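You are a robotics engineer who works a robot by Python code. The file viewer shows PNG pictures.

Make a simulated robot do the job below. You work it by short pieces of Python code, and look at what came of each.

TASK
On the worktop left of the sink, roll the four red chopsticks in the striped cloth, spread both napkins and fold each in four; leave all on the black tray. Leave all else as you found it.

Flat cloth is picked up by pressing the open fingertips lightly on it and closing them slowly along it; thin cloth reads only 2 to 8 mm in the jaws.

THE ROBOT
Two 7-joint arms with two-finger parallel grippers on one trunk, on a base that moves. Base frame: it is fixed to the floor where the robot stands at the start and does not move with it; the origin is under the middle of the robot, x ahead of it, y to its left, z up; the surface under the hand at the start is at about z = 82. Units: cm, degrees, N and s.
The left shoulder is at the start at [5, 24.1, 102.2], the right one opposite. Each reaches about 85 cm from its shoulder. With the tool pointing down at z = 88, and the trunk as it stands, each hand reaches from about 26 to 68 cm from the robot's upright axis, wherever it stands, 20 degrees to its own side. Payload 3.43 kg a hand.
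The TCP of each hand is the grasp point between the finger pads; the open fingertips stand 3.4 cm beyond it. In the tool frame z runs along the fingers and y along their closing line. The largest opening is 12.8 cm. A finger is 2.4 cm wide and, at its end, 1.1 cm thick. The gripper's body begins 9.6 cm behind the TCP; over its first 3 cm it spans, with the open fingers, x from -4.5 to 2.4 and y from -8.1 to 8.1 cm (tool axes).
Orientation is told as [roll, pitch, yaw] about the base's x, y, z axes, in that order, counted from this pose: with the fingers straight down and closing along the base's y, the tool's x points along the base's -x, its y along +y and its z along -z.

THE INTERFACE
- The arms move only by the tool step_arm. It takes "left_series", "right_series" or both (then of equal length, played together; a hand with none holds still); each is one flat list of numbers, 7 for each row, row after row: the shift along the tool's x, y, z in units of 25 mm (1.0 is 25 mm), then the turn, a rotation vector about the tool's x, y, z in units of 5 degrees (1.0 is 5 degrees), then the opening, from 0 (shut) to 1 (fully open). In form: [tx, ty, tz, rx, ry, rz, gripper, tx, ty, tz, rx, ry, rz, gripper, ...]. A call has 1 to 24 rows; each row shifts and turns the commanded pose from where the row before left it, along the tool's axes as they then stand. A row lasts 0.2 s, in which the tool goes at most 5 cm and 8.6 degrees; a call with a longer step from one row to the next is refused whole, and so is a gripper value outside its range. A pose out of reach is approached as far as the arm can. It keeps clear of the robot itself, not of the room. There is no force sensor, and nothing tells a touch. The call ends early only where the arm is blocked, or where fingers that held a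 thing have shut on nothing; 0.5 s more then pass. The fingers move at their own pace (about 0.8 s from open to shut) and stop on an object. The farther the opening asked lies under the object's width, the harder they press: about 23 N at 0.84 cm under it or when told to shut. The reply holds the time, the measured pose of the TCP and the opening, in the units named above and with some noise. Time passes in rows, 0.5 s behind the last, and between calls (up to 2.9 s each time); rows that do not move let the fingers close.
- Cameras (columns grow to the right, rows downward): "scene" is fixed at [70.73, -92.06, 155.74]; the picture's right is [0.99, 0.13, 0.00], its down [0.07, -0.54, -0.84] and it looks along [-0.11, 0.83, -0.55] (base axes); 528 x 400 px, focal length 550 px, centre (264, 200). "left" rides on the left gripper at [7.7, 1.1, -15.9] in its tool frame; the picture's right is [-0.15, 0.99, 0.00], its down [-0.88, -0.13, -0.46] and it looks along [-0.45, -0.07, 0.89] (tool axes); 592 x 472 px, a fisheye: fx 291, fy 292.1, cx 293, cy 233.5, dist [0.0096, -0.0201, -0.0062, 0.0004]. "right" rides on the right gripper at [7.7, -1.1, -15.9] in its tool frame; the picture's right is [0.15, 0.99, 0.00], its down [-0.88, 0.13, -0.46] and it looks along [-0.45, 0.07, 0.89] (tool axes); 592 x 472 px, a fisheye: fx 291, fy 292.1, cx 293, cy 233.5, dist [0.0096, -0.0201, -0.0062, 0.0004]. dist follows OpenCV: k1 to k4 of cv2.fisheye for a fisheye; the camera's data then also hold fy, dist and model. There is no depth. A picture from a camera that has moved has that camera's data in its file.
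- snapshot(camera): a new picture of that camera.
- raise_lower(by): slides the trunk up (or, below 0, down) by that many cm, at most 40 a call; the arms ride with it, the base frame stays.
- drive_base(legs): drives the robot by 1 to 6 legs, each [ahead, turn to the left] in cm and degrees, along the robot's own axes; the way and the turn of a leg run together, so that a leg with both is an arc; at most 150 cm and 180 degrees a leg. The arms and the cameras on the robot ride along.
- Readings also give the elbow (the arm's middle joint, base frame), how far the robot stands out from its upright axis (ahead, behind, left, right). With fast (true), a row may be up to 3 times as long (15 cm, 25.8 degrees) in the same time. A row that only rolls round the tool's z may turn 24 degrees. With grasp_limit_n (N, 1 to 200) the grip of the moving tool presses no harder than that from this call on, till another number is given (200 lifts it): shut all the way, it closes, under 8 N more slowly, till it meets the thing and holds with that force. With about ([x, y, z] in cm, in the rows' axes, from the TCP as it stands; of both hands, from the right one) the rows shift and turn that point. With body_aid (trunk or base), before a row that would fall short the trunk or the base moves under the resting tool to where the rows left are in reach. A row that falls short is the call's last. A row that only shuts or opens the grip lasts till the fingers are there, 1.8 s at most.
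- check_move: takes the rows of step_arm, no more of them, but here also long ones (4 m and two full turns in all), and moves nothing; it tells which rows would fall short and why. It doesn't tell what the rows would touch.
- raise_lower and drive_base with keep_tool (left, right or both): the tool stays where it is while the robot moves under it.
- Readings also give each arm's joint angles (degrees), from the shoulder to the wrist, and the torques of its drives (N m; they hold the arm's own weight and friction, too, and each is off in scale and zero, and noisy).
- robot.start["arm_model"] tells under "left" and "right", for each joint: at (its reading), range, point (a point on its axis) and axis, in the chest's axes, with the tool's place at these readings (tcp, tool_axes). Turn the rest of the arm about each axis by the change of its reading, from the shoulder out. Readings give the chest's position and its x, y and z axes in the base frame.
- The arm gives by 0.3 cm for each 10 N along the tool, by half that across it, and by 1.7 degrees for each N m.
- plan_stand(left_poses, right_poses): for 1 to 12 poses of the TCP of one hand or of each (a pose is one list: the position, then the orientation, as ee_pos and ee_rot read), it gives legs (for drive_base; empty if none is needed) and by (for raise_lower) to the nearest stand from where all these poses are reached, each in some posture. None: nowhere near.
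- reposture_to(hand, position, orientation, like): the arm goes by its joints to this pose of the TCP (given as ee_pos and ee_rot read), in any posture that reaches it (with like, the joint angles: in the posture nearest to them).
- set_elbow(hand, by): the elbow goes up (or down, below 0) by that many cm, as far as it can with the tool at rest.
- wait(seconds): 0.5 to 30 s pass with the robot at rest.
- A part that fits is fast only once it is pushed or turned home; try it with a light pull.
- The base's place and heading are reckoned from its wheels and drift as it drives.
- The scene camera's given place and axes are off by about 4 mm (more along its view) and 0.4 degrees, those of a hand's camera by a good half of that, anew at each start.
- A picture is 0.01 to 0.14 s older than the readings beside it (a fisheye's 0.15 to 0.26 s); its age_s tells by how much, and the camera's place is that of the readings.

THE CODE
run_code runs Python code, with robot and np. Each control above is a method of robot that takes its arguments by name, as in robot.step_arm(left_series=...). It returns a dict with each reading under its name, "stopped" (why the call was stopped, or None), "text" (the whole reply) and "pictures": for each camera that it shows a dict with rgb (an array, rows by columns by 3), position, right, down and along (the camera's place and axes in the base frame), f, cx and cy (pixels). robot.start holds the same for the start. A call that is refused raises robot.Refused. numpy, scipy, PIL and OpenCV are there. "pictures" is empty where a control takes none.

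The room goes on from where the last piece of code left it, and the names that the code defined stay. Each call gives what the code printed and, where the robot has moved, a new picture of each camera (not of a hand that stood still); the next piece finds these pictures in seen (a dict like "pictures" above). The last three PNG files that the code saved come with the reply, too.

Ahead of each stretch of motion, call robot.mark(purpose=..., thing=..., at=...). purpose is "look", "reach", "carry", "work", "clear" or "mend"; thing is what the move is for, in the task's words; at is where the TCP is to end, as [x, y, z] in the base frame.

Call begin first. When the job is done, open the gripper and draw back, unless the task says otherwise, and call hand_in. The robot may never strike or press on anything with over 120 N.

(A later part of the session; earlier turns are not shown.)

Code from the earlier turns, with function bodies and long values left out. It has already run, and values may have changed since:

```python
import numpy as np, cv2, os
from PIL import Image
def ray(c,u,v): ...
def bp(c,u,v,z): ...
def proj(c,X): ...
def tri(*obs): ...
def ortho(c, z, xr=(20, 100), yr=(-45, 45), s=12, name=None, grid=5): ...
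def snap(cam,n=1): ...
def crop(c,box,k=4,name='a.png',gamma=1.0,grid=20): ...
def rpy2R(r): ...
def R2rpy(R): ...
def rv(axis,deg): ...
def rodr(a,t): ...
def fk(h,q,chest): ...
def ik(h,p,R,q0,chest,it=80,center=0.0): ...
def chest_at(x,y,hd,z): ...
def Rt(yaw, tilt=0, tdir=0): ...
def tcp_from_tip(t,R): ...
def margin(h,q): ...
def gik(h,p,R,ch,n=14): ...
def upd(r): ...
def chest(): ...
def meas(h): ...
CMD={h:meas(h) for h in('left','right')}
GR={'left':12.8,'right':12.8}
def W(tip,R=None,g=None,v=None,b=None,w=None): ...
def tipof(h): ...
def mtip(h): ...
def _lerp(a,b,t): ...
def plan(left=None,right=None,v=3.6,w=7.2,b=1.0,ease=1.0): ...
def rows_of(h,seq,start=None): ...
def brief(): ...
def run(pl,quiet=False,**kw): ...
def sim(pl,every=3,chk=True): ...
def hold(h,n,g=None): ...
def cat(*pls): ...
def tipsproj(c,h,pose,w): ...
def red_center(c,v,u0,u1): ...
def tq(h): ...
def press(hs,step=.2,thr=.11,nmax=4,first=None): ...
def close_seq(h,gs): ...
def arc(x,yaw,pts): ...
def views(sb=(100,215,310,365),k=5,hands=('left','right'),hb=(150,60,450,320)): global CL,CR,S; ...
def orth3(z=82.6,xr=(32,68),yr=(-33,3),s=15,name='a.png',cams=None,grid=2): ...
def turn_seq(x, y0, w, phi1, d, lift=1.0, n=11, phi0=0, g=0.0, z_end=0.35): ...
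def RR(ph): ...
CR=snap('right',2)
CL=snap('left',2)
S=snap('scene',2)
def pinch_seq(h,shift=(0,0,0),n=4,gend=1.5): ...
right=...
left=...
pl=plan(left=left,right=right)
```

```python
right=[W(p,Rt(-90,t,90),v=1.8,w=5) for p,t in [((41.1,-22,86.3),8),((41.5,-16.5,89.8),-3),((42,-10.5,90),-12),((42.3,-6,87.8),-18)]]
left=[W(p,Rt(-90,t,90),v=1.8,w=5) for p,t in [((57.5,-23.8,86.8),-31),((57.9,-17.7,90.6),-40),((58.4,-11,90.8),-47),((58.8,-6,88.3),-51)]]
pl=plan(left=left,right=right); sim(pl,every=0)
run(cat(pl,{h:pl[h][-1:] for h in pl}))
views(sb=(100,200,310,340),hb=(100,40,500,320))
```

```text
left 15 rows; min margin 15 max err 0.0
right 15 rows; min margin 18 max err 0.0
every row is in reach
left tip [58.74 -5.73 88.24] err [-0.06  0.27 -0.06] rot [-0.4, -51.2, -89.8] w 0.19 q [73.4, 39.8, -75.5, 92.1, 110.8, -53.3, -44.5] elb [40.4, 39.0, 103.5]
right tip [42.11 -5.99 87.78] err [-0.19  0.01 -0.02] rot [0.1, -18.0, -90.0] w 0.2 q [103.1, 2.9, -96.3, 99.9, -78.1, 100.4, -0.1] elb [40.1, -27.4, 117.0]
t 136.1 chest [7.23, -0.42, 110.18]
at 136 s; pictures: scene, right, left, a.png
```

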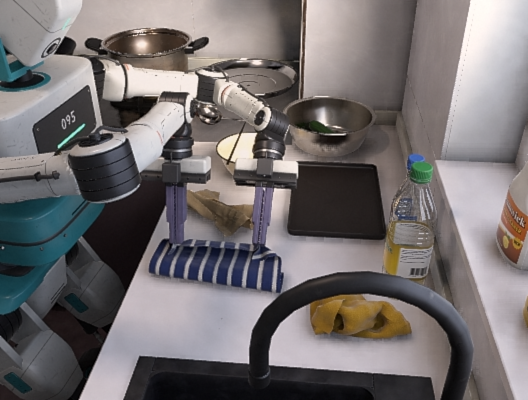

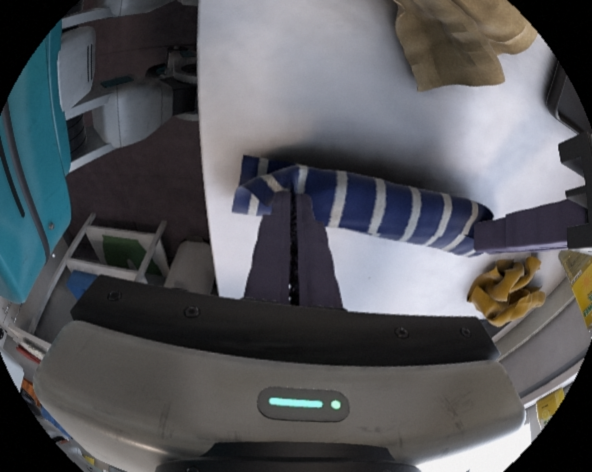

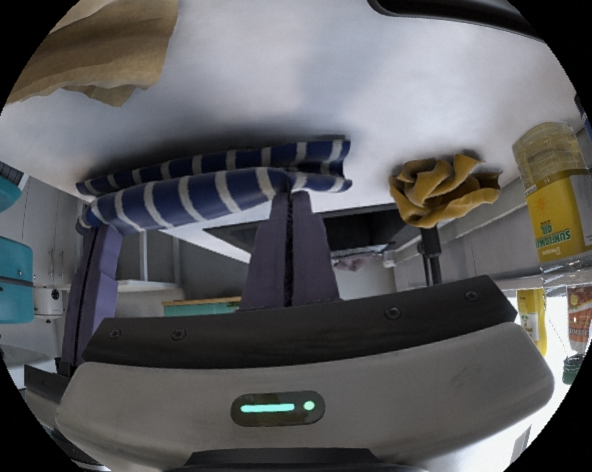

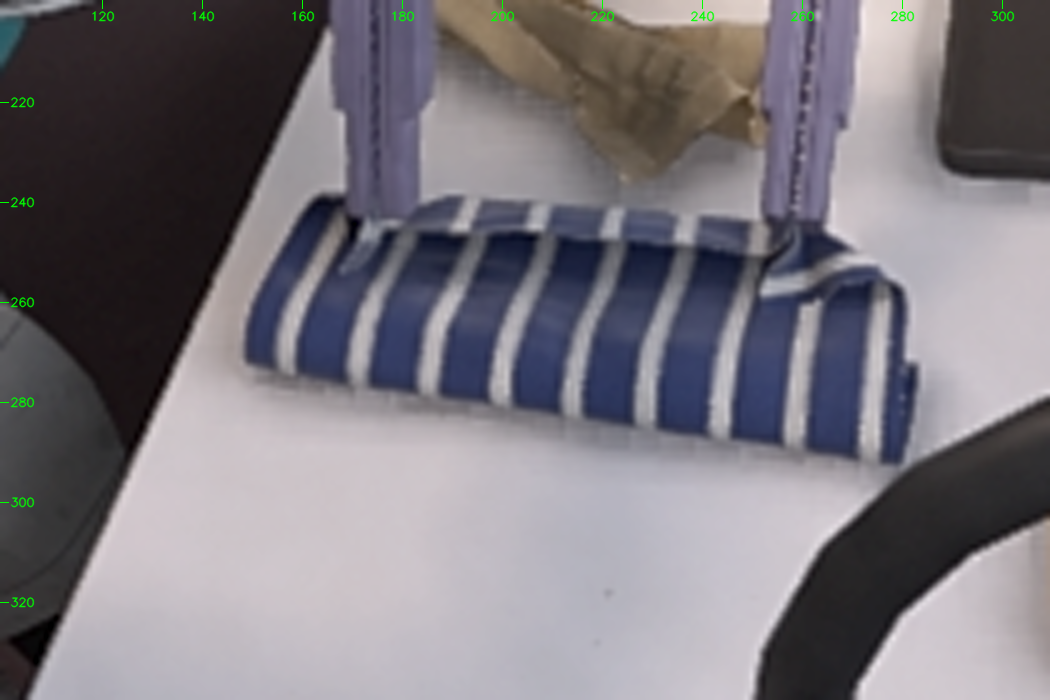

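```python
for nm,c,pts in [('scene right fold',S,[(150,272),(215,282),(279,292)]),('scene left fold far',S,[(283,273)]),('R left fold',CR,[(243,155),(270,158)]),('R right fold',CR,[(233,211),(350,232),(440,250)]),('L left fold',CL,[(78,184),(200,155),(350,140)])]:
    print(nm,[bp(c,*p,82.8).round(1) for p in pts])
crop(CR,(215,130,515,280),5,'a.png',.7); crop(CL,(60,120,380,250),5,'b.png',.7)
```

```text
scene right fold [array([ 36.7, -10.4,  82.8]), array([ 50.4, -11.6,  82.8]), array([ 63.3, -12.8,  82.8])]
scene left fold far [array([63.5, -7.2, 82.8])]
R left fold [array([37.6, -5.4, 82.8]), array([39.9, -5.3, 82.8])]
R right fold [array([ 36.8, -11.7,  82.8]), array([ 48.6, -12.5,  82.8]), array([ 60. , -13.3,  82.8])]
L left fold [array([38.4, -4.8, 82.8]), array([51.7, -5.6, 82.8]), array([63.8, -6.9, 82.8])]
at 136 s; pictures: a.png, b.png
```

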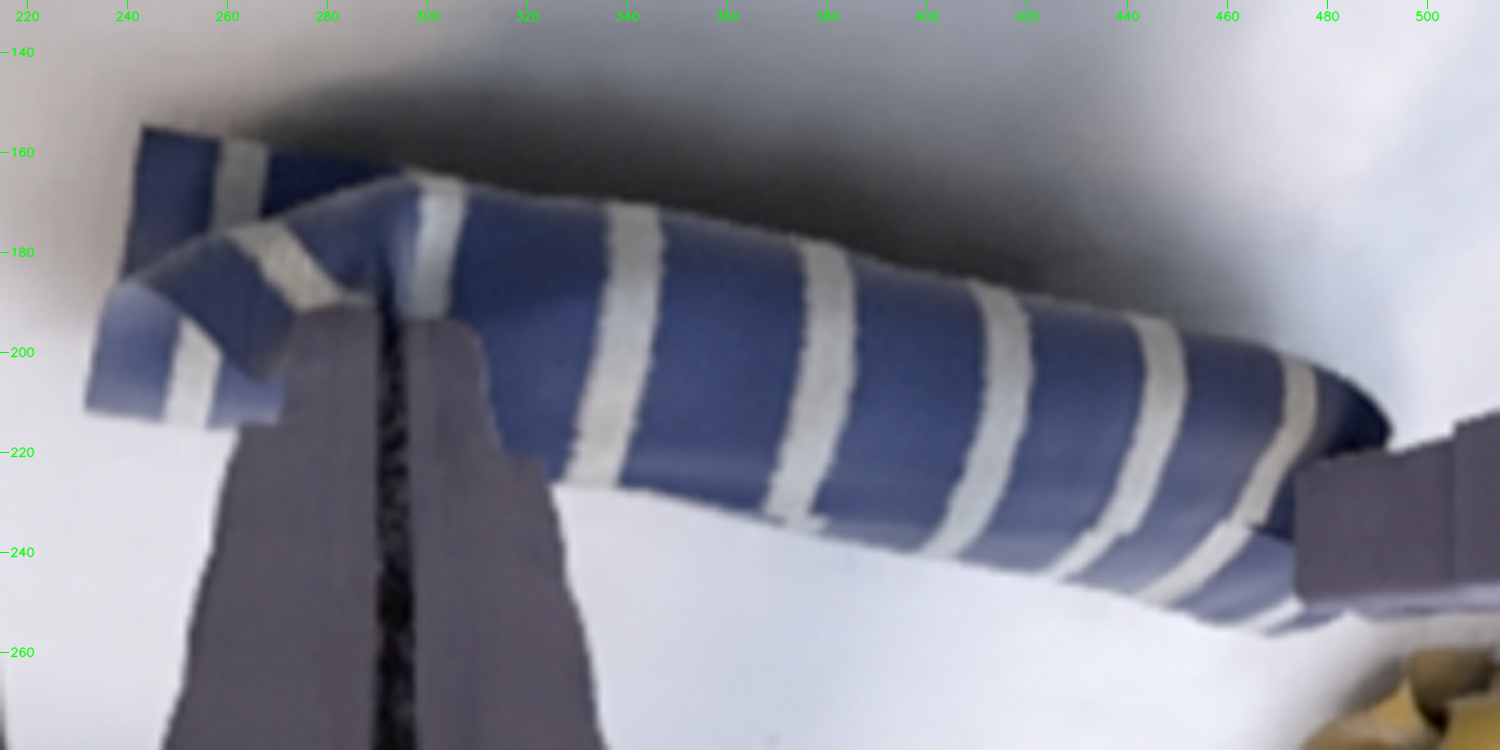

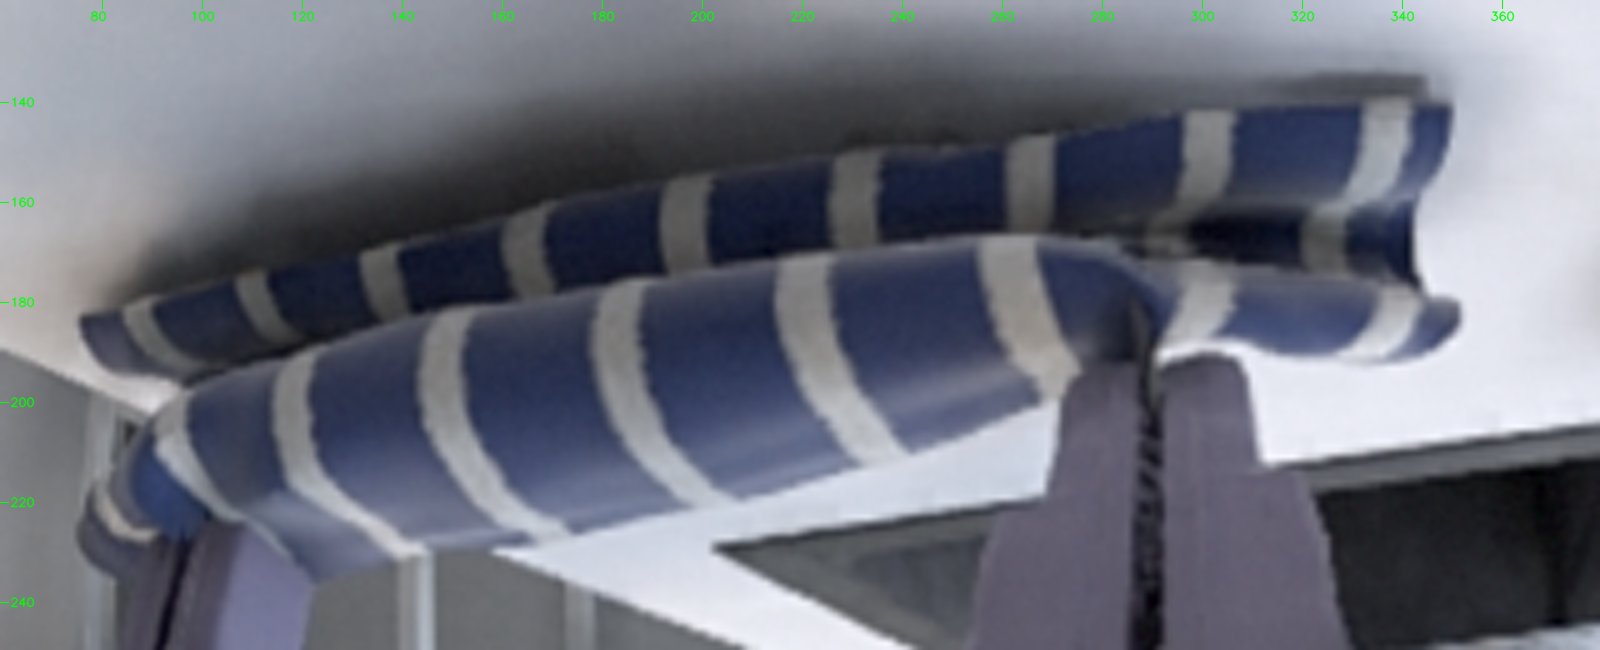

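```python
robot.mark(purpose='work',thing='striped cloth',at=[42.6,-1,91])
pl=plan(left=[W((59.2,-1,88.2),Rt(-90,-42,90),v=1,w=3)],right=[W((42.6,-1,87.8),Rt(-90,-10,90),v=1,w=3)]); sim(pl,every=0)
run(cat(pl,{h:pl[h][-1:] for h in pl}))
views(sb=(120,190,320,320),hb=(100,40,500,320)); Image.fromarray(np.vstack([crop(CR,(215,130,515,280),4,None,.7),crop(CL,(70,130,370,280),4,None,.7)])).save('b.png')
```

```text
left 7 rows; min margin 48 max err 0.0
right 7 rows; min margin 19 max err 0.0
every row is in reach
left tip [59.2  -0.67 88.02] err [-0.    0.33 -0.18] rot [0.0, -42.4, -90.1] w 0.2 q [79.1, 43.3, -78.5, 92.6, 109.4, -60.8, -42.4] elb [40.0, 40.5, 106.0]
right tip [42.48 -0.95 87.85] err [-0.12  0.05  0.05] rot [0.1, -10.2, -90.0] w 0.2 q [101.6, 0.5, -93.1, 96.4, -78.9, 95.9, -0.3] elb [40.3, -26.1, 116.3]
t 138.0 chest [7.25, -0.4, 110.12]
at 138 s; pictures: scene, right, left, a.png, b.png
```

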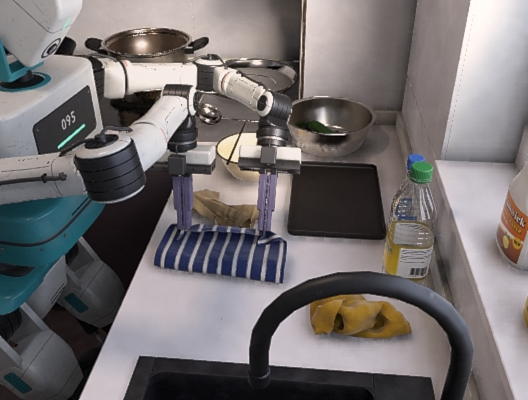

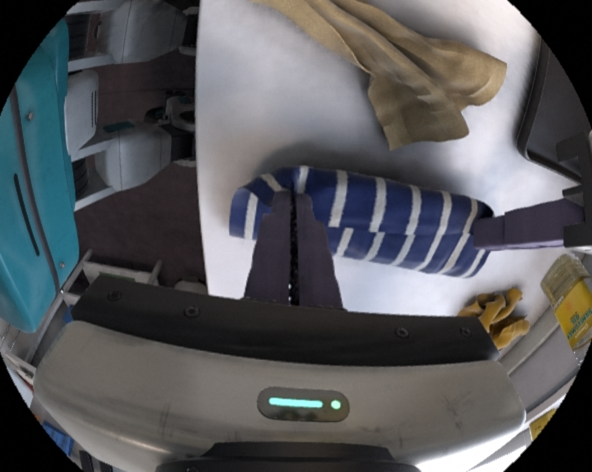

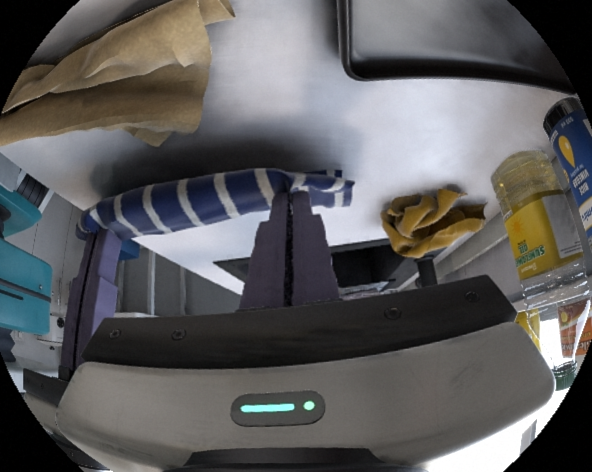

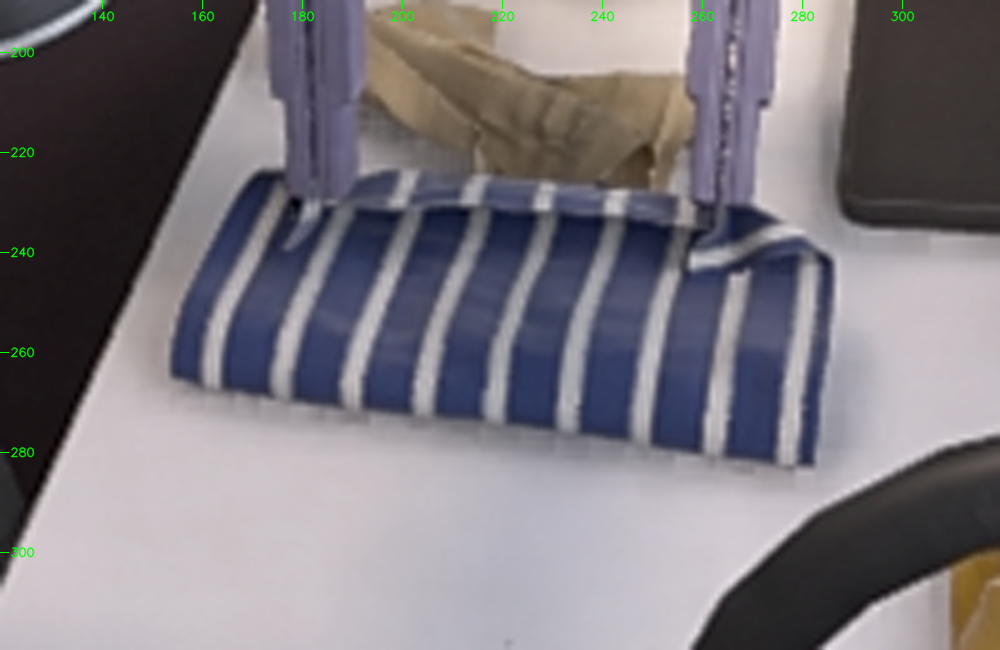

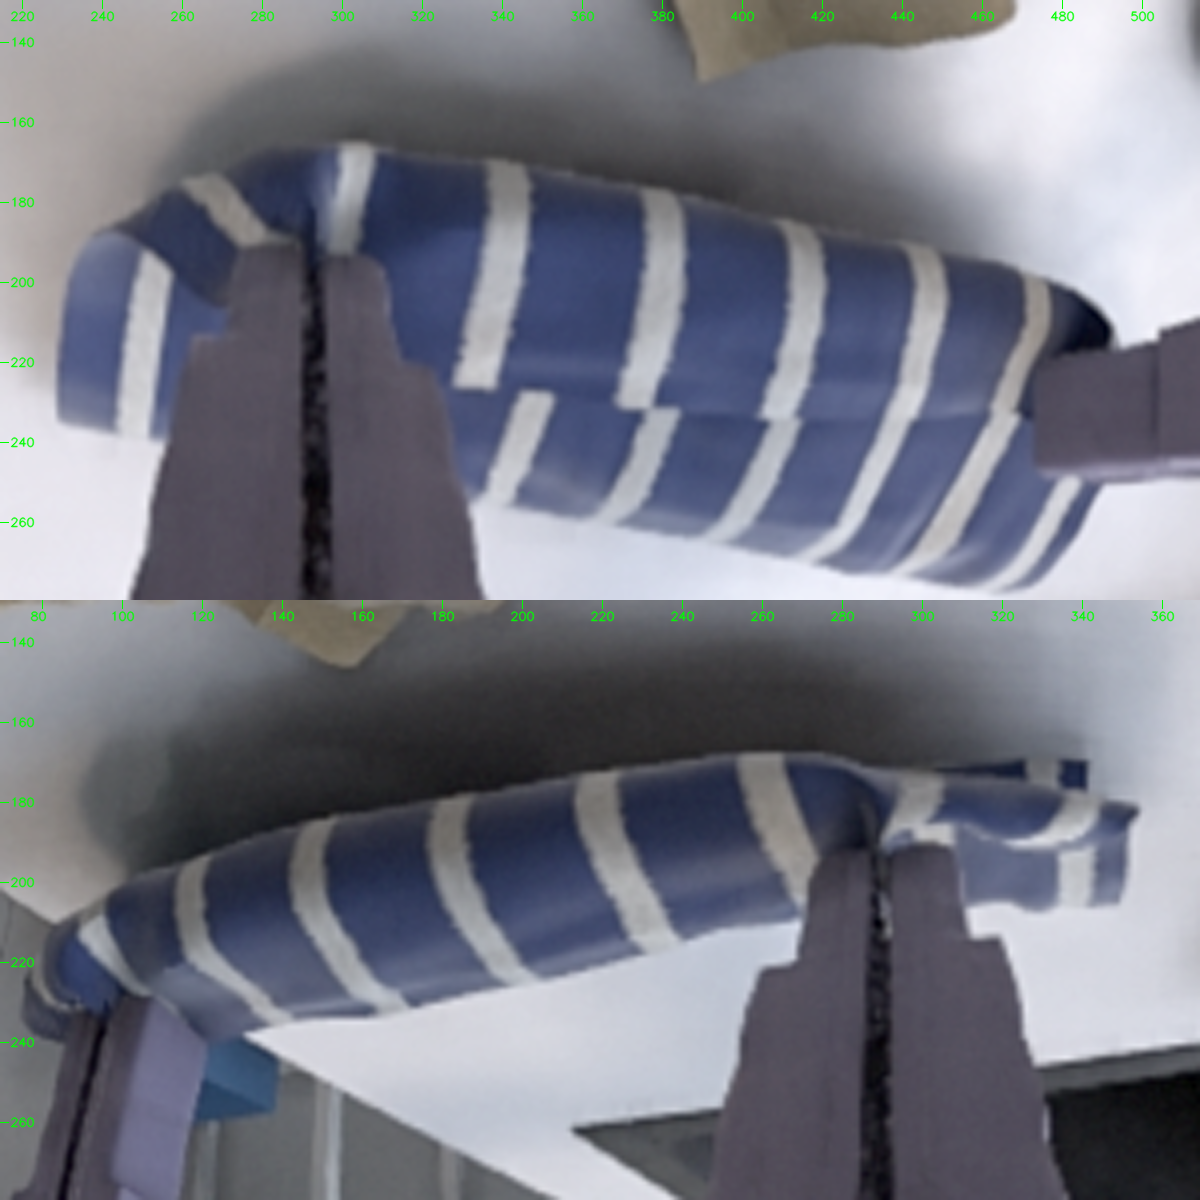

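```python
for nm,c,pts in [('scene right fold',S,[(154,265),(219,274.5),(282,282.5)]),('L left fold',CL,[(341,169.5),(315,170)])]:
    print(nm,[bp(c,*p,82.8).round(1) for p in pts])
```

```text
scene right fold [array([36.9, -8.1, 82.8]), array([50.7, -9.3, 82.8]), array([ 63.6, -10. ,  82.8])]
L left fold [array([63.6, -5. , 82.8]), array([61.2, -4.5, 82.8])]
at 138 s; pictures: none, as the robot has not moved
```

```python
robot.mark(purpose='work',thing='striped cloth',at=[42.7,0.4,87.3])
pl=plan(left=[W((59.3,0.2,84.4),Rt(-90,-38,90),v=1.2)],right=[W((42.7,0.4,83.9),Rt(-90,-8,90),v=1.2)])
run(cat(pl,{h:[(pl[h][-1][0],pl[h][-1][1],4.0)] for h in pl}),quiet=True)
robot.mark(purpose='clear',thing='striped cloth',at=[46,-4,93])
pl=plan(left=[W((59.5,2.5,88.5),v=2),W((60,9,95),Rt(-75,-38,90))],right=[W((42.7,1,88.3),v=2),W((44,-4,90),Rt(-115,0,90))]); sim(pl,every=0)
run(cat(pl,{h:pl[h][-1:] for h in pl}))
views(sb=(120,190,320,320),hb=(100,40,500,320)); orth3(83,yr=(-16,14),s=18,name='c.png')
```

```text
left 7 rows; min margin 36 max err 0.0
right 7 rows; min margin 22 max err 0.0
every row is in reach
left tip [60.02  9.31 94.85] err [ 0.02  0.31 -0.15] rot [-11.7, -36.9, -71.4] w 4.0 q [87.1, 52.5, -75.2, 89.8, 116.4, -76.2, -33.1] elb [37.2, 44.4, 109.6]
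right tip [43.75 -4.   90.05] err [-0.25 -0.    0.05] rot [0.2, 0.2, -114.7] w 4.0 q [102.0, 14.8, -89.6, 105.1, -78.1, 90.2, 19.5] elb [39.0, -33.8, 116.5]
t 141.8 chest [7.25, -0.41, 110.11]
at 142 s; pictures: scene, right, left, a.png, c.png
```

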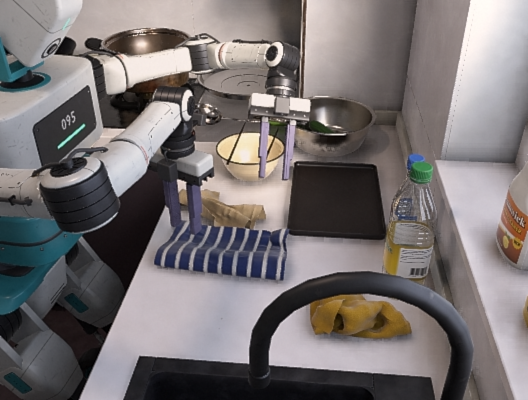

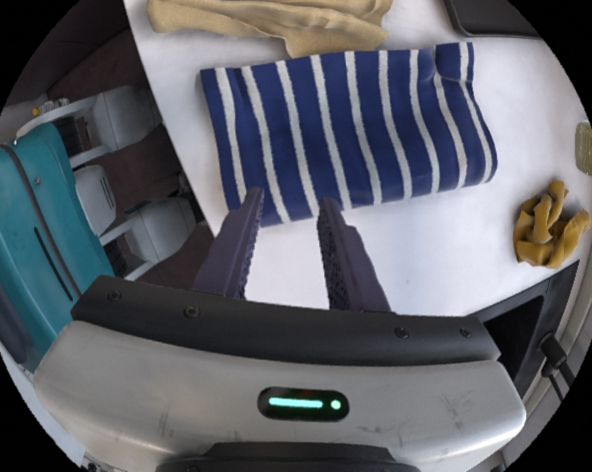

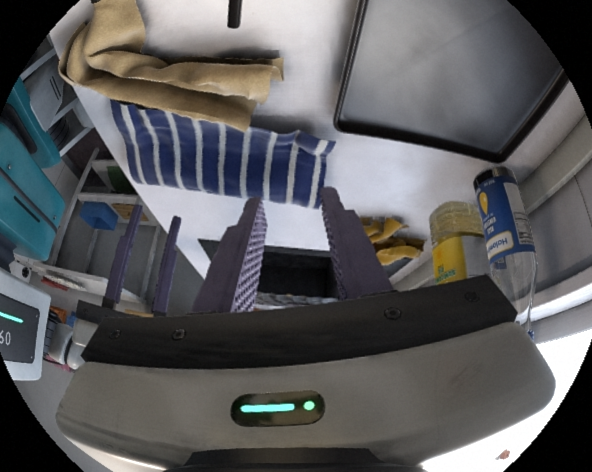

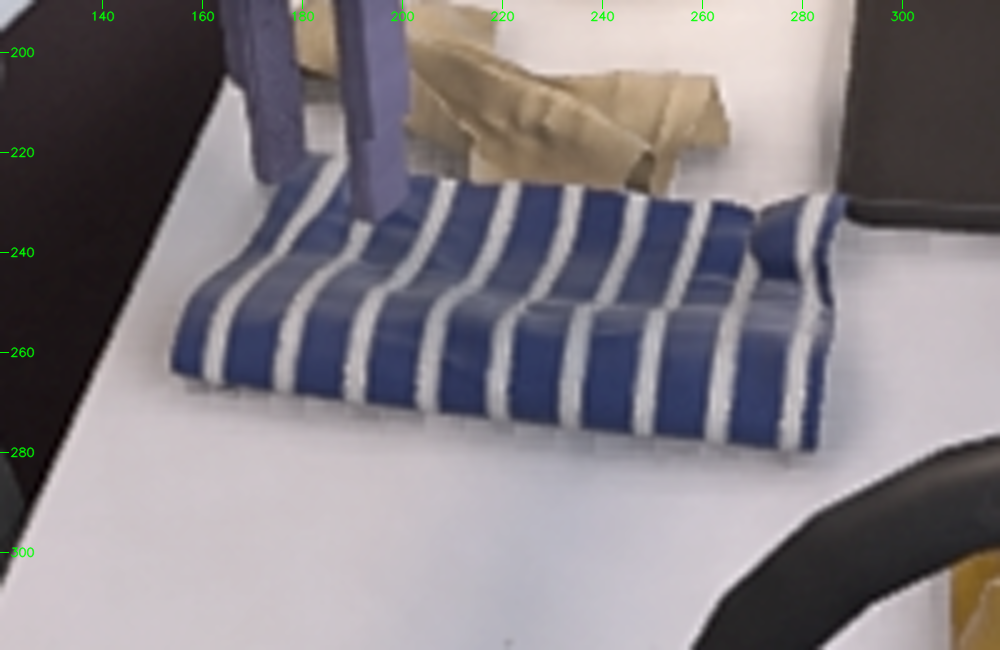

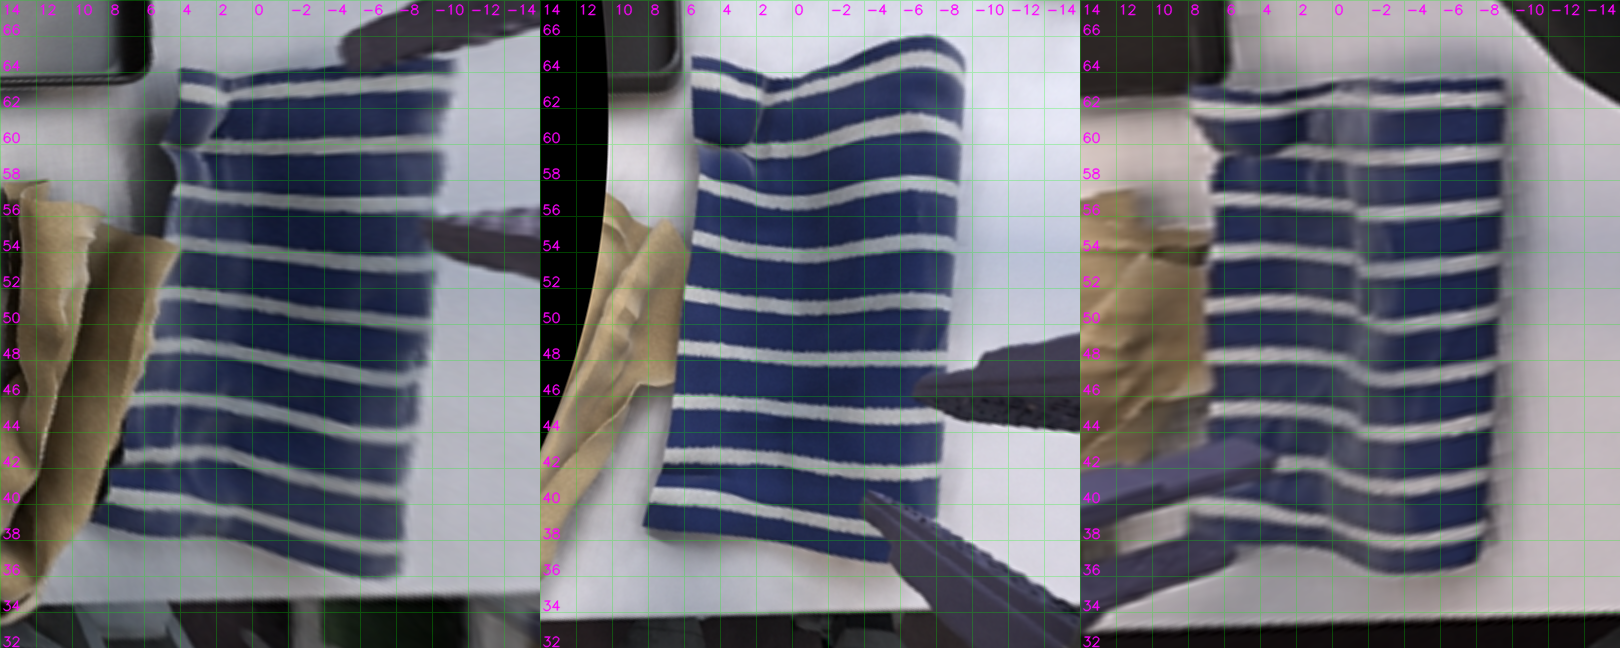

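```python
ch=chest()
def fmt(sol): return '; '.join(str(s[0].round().astype(int).tolist())+' elb '+str(s[1][3].round().astype(int).tolist()) for s in sol[:3])
for z in (100,106):
  for ph in (90,105):
    R=Rt(-180,ph,90); print('R',z,ph,fmt(gik('right',tcp_from_tip((51.3,-4,z),R),R,ch)))
  for ph in (-60,-75,-90):
    R=Rt(0,ph,90); print('L',z,ph,fmt(gik('left',tcp_from_tip((54.6,-8,z),R),R,ch,n=20)))
for tl in (30,45,55):
    R=Rt(-88,tl,2); print('tray',tl,fmt(gik('left',tcp_from_tip((81,18.5,84.3),R),R,ch)))
```

```text
R 100 90 [58, 48, -64, 98, -24, 51, 4] elb [27, -48, 99]; [76, 51, -90, 98, -2, 48, -12] elb [28, -49, 105]; [37, 33, -31, 98, -53, 65, 24] elb [25, -43, 90]
R 100 105 [65, 47, -86, 92, 11, 56, -28] elb [28, -48, 101]; [33, 32, -36, 92, -35, 62, 5] elb [24, -42, 88]; [22, 5, -3, 92, 111, -86, -156] elb [23, -29, 82]
L 100 -60 [56, 30, -37, 104, 94, -74, 63] elb [40, 35, 96]; [77, 43, -67, 104, -67, 53, -123] elb [40, 40, 105]
L 100 -75 [41, 27, -27, 105, 97, -67, 51] elb [36, 34, 90]; [53, 40, -46, 105, -68, 51, -134] elb [37, 40, 96]; [120, 39, -137, 105, -143, -34, -32] elb [39, 39, 121]
L 100 -90 [28, 17, -15, 102, 100, -68, 37] elb [31, 30, 85]; [95, 47, -115, 102, 32, 36, 141] elb [39, 42, 111]; [30, 23, -21, 102, -74, 61, -145] elb [32, 33, 86]
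R 106 90 [84, 52, -89, 101, -1, 47, -5] elb [28, -50, 108]; [51, 42, -44, 101, -40, 56, 25] elb [27, -47, 96]; [36, 16, -11, 101, 108, -81, -137] elb [28, -35, 87]
R 106 105 [51, 44, -56, 98, -13, 52, -3] elb [27, -47, 96]; [72, 49, -86, 98, 14, 52, -23] elb [28, -49, 104]; [31, 22, -19, 98, -52, 67, 25] elb [25, -37, 86]
L 106 -60 [69, 32, -43, 101, 101, -72, 67] elb [42, 36, 102]; [86, 42, -67, 101, -63, 56, -119] elb [41, 40, 109]; [-59, 138, 66, 101, -22, 38, -147] elb [38, 40, 122]
L 106 -75 [59, 38, -43, 105, 111, -55, 55] elb [39, 39, 98]; [54, 32, -33, 105, -76, 63, -123] elb [39, 37, 96]; [128, 39, -136, 105, 33, 35, 159] elb [37, 39, 124]
L 106 -90 [35, 18, -15, 105, 100, -68, 47] elb [34, 30, 87]; [37, 21, -19, 105, -77, 64, -134] elb [34, 32, 88]; [107, 47, -119, 105, 36, 36, 146] elb [38, 42, 116]
tray 30 [78, 32, -72, 66, 56, -73, -48] elb [43, 35, 105]; [85, 33, -85, 66, -116, 68, 135] elb [43, 35, 108]; [59, 17, -27, 66, 23, -88, -66] elb [42, 28, 96]
tray 45 [77, 40, -82, 84, 42, -62, -29] elb [41, 39, 105]; [60, 35, -56, 84, 31, -71, -41] elb [40, 37, 98]; [70, 39, -72, 84, -142, 65, 147] elb [40, 39, 102]
tray 55 [70, 43, -80, 90, 24, -59, -19] elb [39, 40, 102]; [48, 34, -46, 90, 15, -66, -40] elb [37, 37, 93]; [35, 15, -18, 90, 2, -69, -65] elb [34, 29, 87]
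at 142 s; pictures: none, as the robot has not moved
```

```python
robot.mark(purpose='reach',thing='striped cloth',at=[51.4,-5.5,85.7])
pl=plan(right=[W((51.4,-5.6,88),Rt(-183.5),8.2,w=8.4),W((51.4,-5.6,82.27),v=1.5)]); sim(pl,every=0)
run(pl,quiet=True)
run({'right':close_seq('right',(7.2,6.2,5.2,4.3,3.5,2.8,0.0))},grasp_limit_n=12)
views(sb=(120,190,320,320),hb=(100,0,500,320))
```

```text
right 13 rows; min margin 27 max err 0.0
every row is in reach
left tip [60.02  9.27 94.81] err [ 0.02  0.27 -0.19] rot [-11.6, -36.8, -71.4] w 4.0 q [87.1, 52.5, -75.2, 89.9, 116.4, -76.2, -33.1] elb [37.2, 44.4, 109.6]
right tip [51.18 -5.64 82.37] err [-0.22 -0.04  0.1 ] rot [-0.1, 0.0, 176.5] w 0.94 q [97.4, 13.4, -100.4, 91.2, -82.9, 81.1, 74.5] elb [39.6, -33.1, 113.7]
t 150.4 chest [7.24, -0.42, 110.12]
at 150 s; pictures: scene, right, a.png
```

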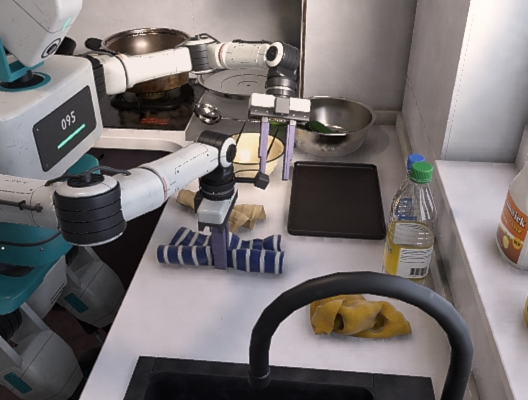

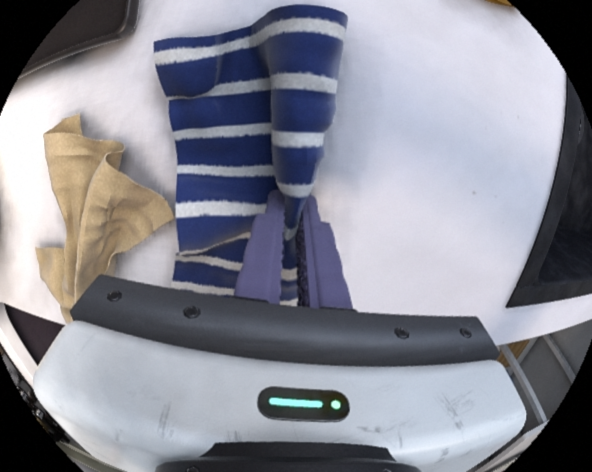

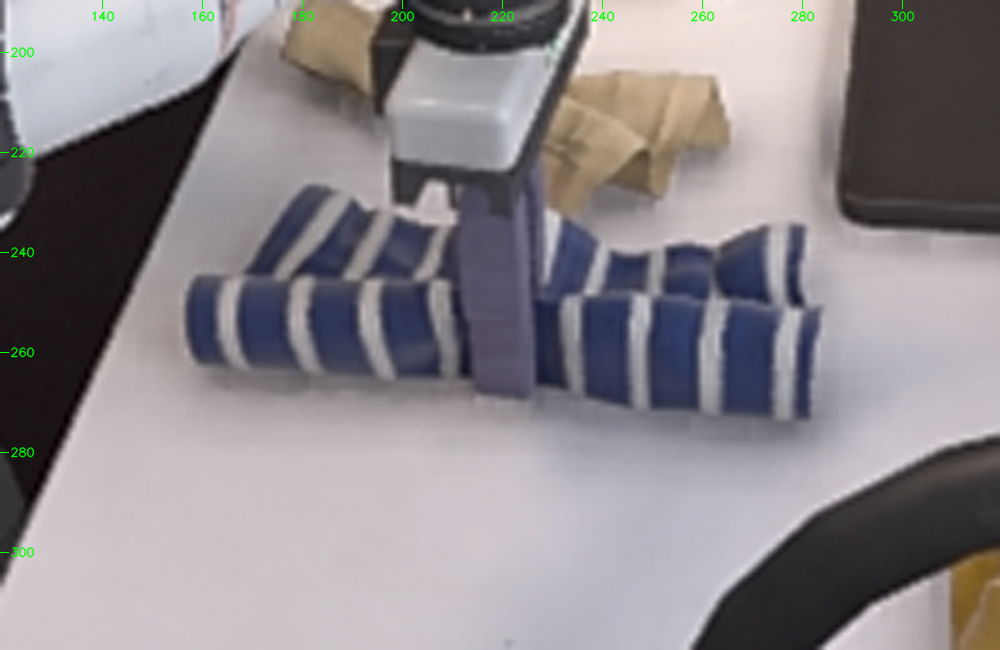

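```python
robot.mark(purpose='work',thing='striped cloth',at=[51.4,-7.4,104.4])
pl=plan(right=[W((51.4,-5.6,87),Rt(-182,12,90),v=1.2)])
run(cat(pl,{h:pl[h][-1:] for h in pl}))
views(sb=(120,190,320,320),hb=(100,0,500,320))
```

```text
left tip [60.03  9.27 94.8 ] err [ 0.03  0.27 -0.2 ] rot [-11.6, -36.8, -71.4] w 4.0 q [87.1, 52.5, -75.2, 89.8, 116.4, -76.2, -33.1] elb [37.2, 44.4, 109.6]
right tip [51.16 -5.68 87.09] err [-0.24 -0.08  0.09] rot [-12.1, -0.4, 178.1] w 0.94 q [97.7, 23.5, -93.6, 96.5, -78.2, 77.6, 68.6] elb [37.7, -38.2, 113.9]
t 151.8 chest [7.25, -0.43, 110.11]
at 152 s; pictures: scene, right, a.png
```

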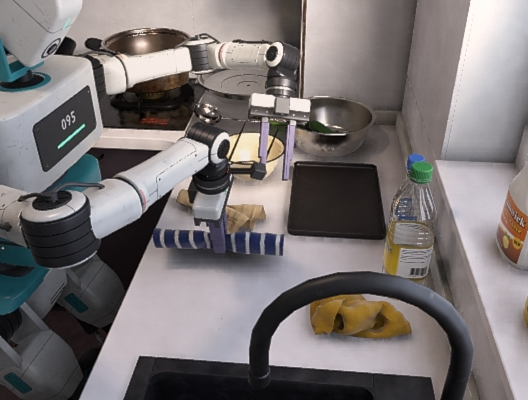

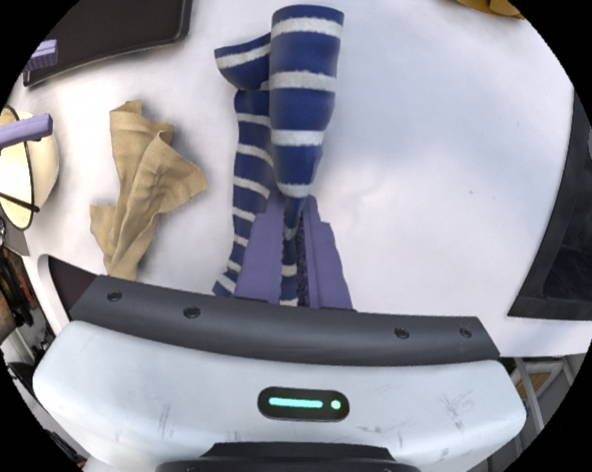

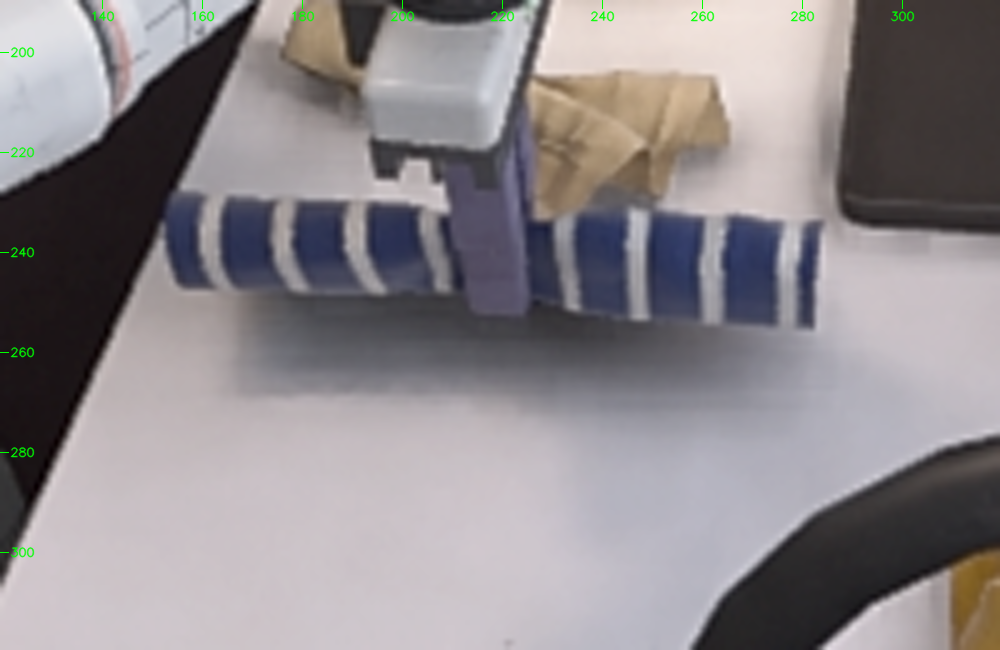

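```python
right=[W((51.4,-5,97),Rt(-180,55,90),v=3,w=6.5),W((51.4,-4,104),Rt(-180,100,90),v=3,w=6.5)]
left=[W((57,8,101),Rt(-35,-58,90),5.5),W((55,5.5,106.5),Rt(0,-72,90),7.0)]
pl=plan(left=left,right=right); sim(pl,every=5)
run(cat(pl,{h:pl[h][-1:] for h in pl}))
views(sb=(120,110,320,270),hb=(100,0,500,320))
```

```text
left 4 [58.   8.3 98.9] [ 78.  57. -63.  93. 124. -74. -10.] 0.0 elb [ 35.  46. 107.] wr [ 59.  29. 116.]
left 9 [ 56.3   7.1 103. ] [ 67.  59. -49.  98. 129. -70.  17.] 0.0 elb [ 34.  47. 104.] wr [ 57.  31. 115.]
left 14 [ 55.    5.5 106.5] [ 55.  56. -34. 102. 128. -68.  42.] 0.0 elb [ 33.  46. 101.] wr [ 55.  31. 115.]
left 15 rows; min margin 34 max err 0.0
right 4 [51.4 -5.2 93.6] [ 88.  41. -80. 101. -66.  66.  53.] 0.0 elb [ 33. -46. 110.] wr [ 51. -23. 114.]
right 9 [51.4 -4.6 99.6] [ 68.  48. -65. 101. -44.  55.  28.] 0.0 elb [ 28. -49. 103.] wr [ 51. -30. 108.]
right 14 [ 51.4  -4.  104. ] [ 48.  43. -51.  97. -24.  53.   5.] 0.0 elb [ 26. -47.  95.] wr [ 51. -31.  99.]
right 15 rows; min margin 39 max err 0.0
every row is in reach
left tip [ 55.03   5.97 106.36] err [ 0.03  0.47 -0.14] rot [-72.4, 0.1, -0.1] w 6.95 q [84.4, 66.6, -74.8, 101.6, 150.6, -56.6, 25.7] elb [31.3, 49.3, 109.2]
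right tip [ 51.17  -4.12 104.05] err [-0.23 -0.12  0.05] rot [-100.2, 0.1, 179.9] w 0.92 q [48.0, 43.7, -51.8, 98.0, -22.4, 52.8, 4.0] elb [26.1, -46.9, 95.3]
t 155.3 chest [7.26, -0.43, 110.08]
at 157 s; pictures: scene, right, left, a.png
```

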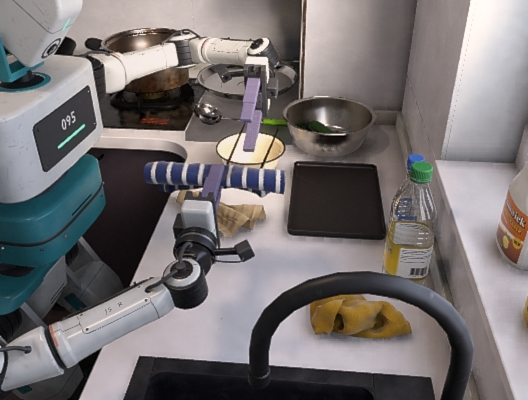

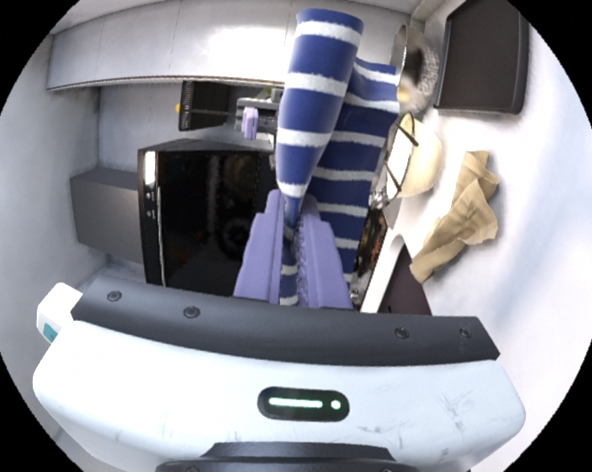

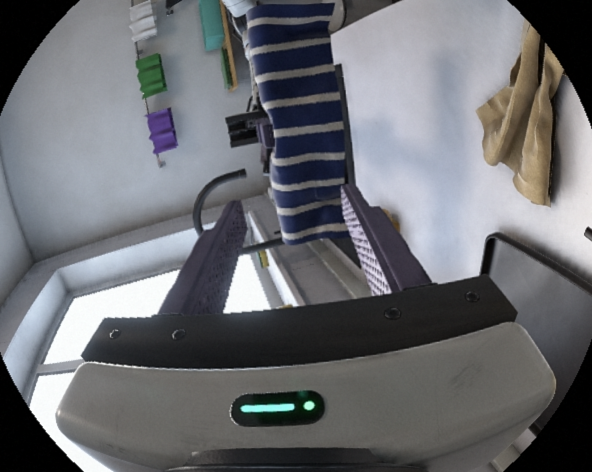

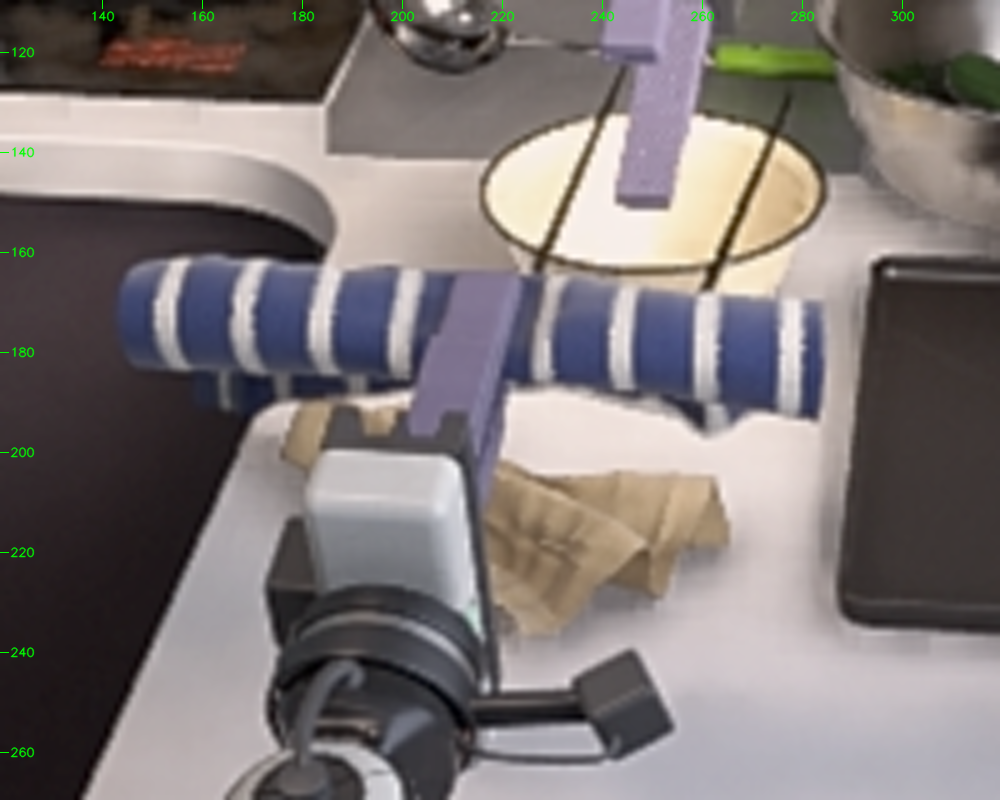

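```python
crop(CR,(250,0,430,300),4,'a.png',.8,grid=10); crop(CL,(220,0,400,270),4,'b.png',.7,grid=10)
def planex(c,u,v,x):
    o,d=ray(c,u,v); return o+d*(x-o[0])/d[0]
print(CR['position'],CL['position'])
```

```text
[ 58.77 -23.41 101.75] [ 47.37  24.75 111.05]
at 157 s; pictures: a.png, b.png
```

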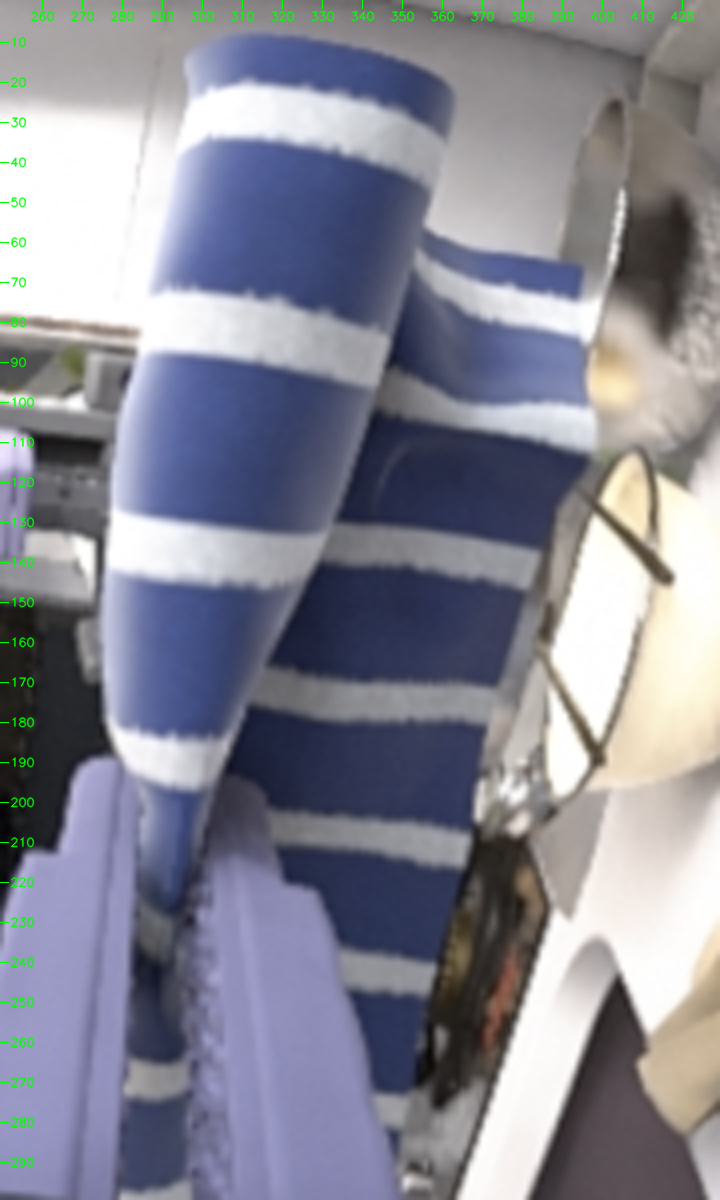

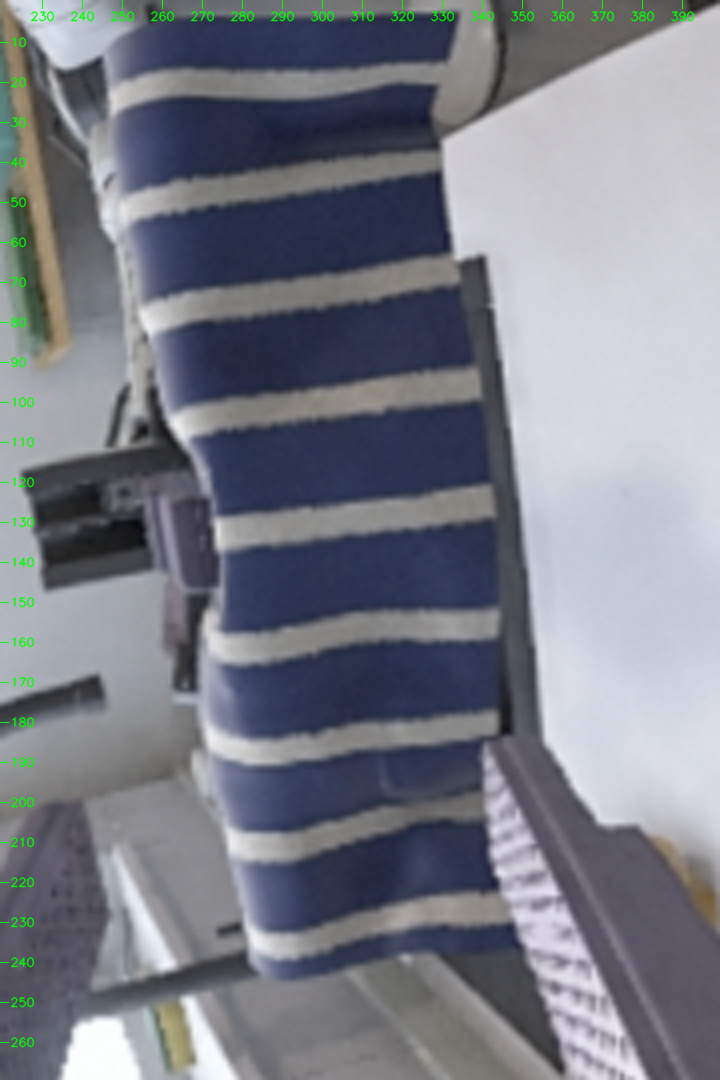

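```python
for a,b in [((383,142),(344,181)),((372,176),(344,155)),((367,212),(343,125)),((358,244),(339,95))]: print(tri((CR,*a),(CL,*b)))
for u,v in [(276,137),(331,137),(278,186),(308,190)]:
    o,d=ray(CR,u,v); print((u,v),o+d*(-6-o[1])/d[1])
for u,v in [(271,160),(271,185)]:
    o,d=ray(CL,u,v); print((u,v),o+d*(-5-o[1])/d[1])
print(planex(S,228,165,53.7),planex(S,228,186,53.7))
```

```text
(array([56.69, -1.84, 98.48]), [np.float64(0.009942278933404547), np.float64(0.009942278933418635)])
(array([53.77, -1.02, 98.59]), [np.float64(0.043443054951740404), np.float64(0.043443054951736115)])
(array([50.8 , -1.11, 98.28]), [np.float64(0.04357073977941343), np.float64(0.043570739779413836)])
(array([47.81, -1.12, 98.3 ]), [np.float64(0.04394234420657802), np.float64(0.04394234420659987)])
(276, 137) [ 56.12  -6.   105.46]
(331, 137) [ 56.72  -6.   102.19]
(278, 186) [ 53.05  -6.   104.9 ]
(308, 190) [ 53.18  -6.   102.98]
(271, 160) [ 53.59  -5.   105.12]
(271, 185) [ 56.27  -5.   105.6 ]
[ 53.7  -10.22 108.8 ] [ 53.7  -10.96 104.97]
at 157 s; pictures: none, as the robot has not moved
```

```python
robot.mark(purpose='work',thing='striped cloth',at=[55,-4.8,104.1])
RL=Rt(0,-72,90)
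pl=plan(left=[W((55,0.3,105.9),RL,5.6,v=2),W((55,-8.45,103.14),RL,5.6,v=1.5)]); sim(pl,every=0)
run(cat(pl,{h:pl[h][-1:] for h in pl}))
views(sb=(120,110,320,270),hb=(180,0,460,320))
```

```text
left 10 rows; min margin 18 max err 0.0
every row is in reach
left tip [ 54.94  -8.05 103.12] err [-0.06  0.4  -0.02] rot [-72.4, -0.1, -0.4] w 5.75 q [85.0, 48.3, -81.2, 103.5, 139.0, -37.6, 35.6] elb [38.6, 42.7, 108.4]
right tip [ 51.15  -4.1  104.07] err [-0.25 -0.1   0.07] rot [-100.1, 0.1, 179.9] w 0.92 q [48.3, 43.8, -51.8, 98.1, -22.5, 52.7, 4.2] elb [26.1, -46.9, 95.3]
t 159.4 chest [7.25, -0.42, 109.98]
at 160 s; pictures: scene, left, a.png, b.png
```

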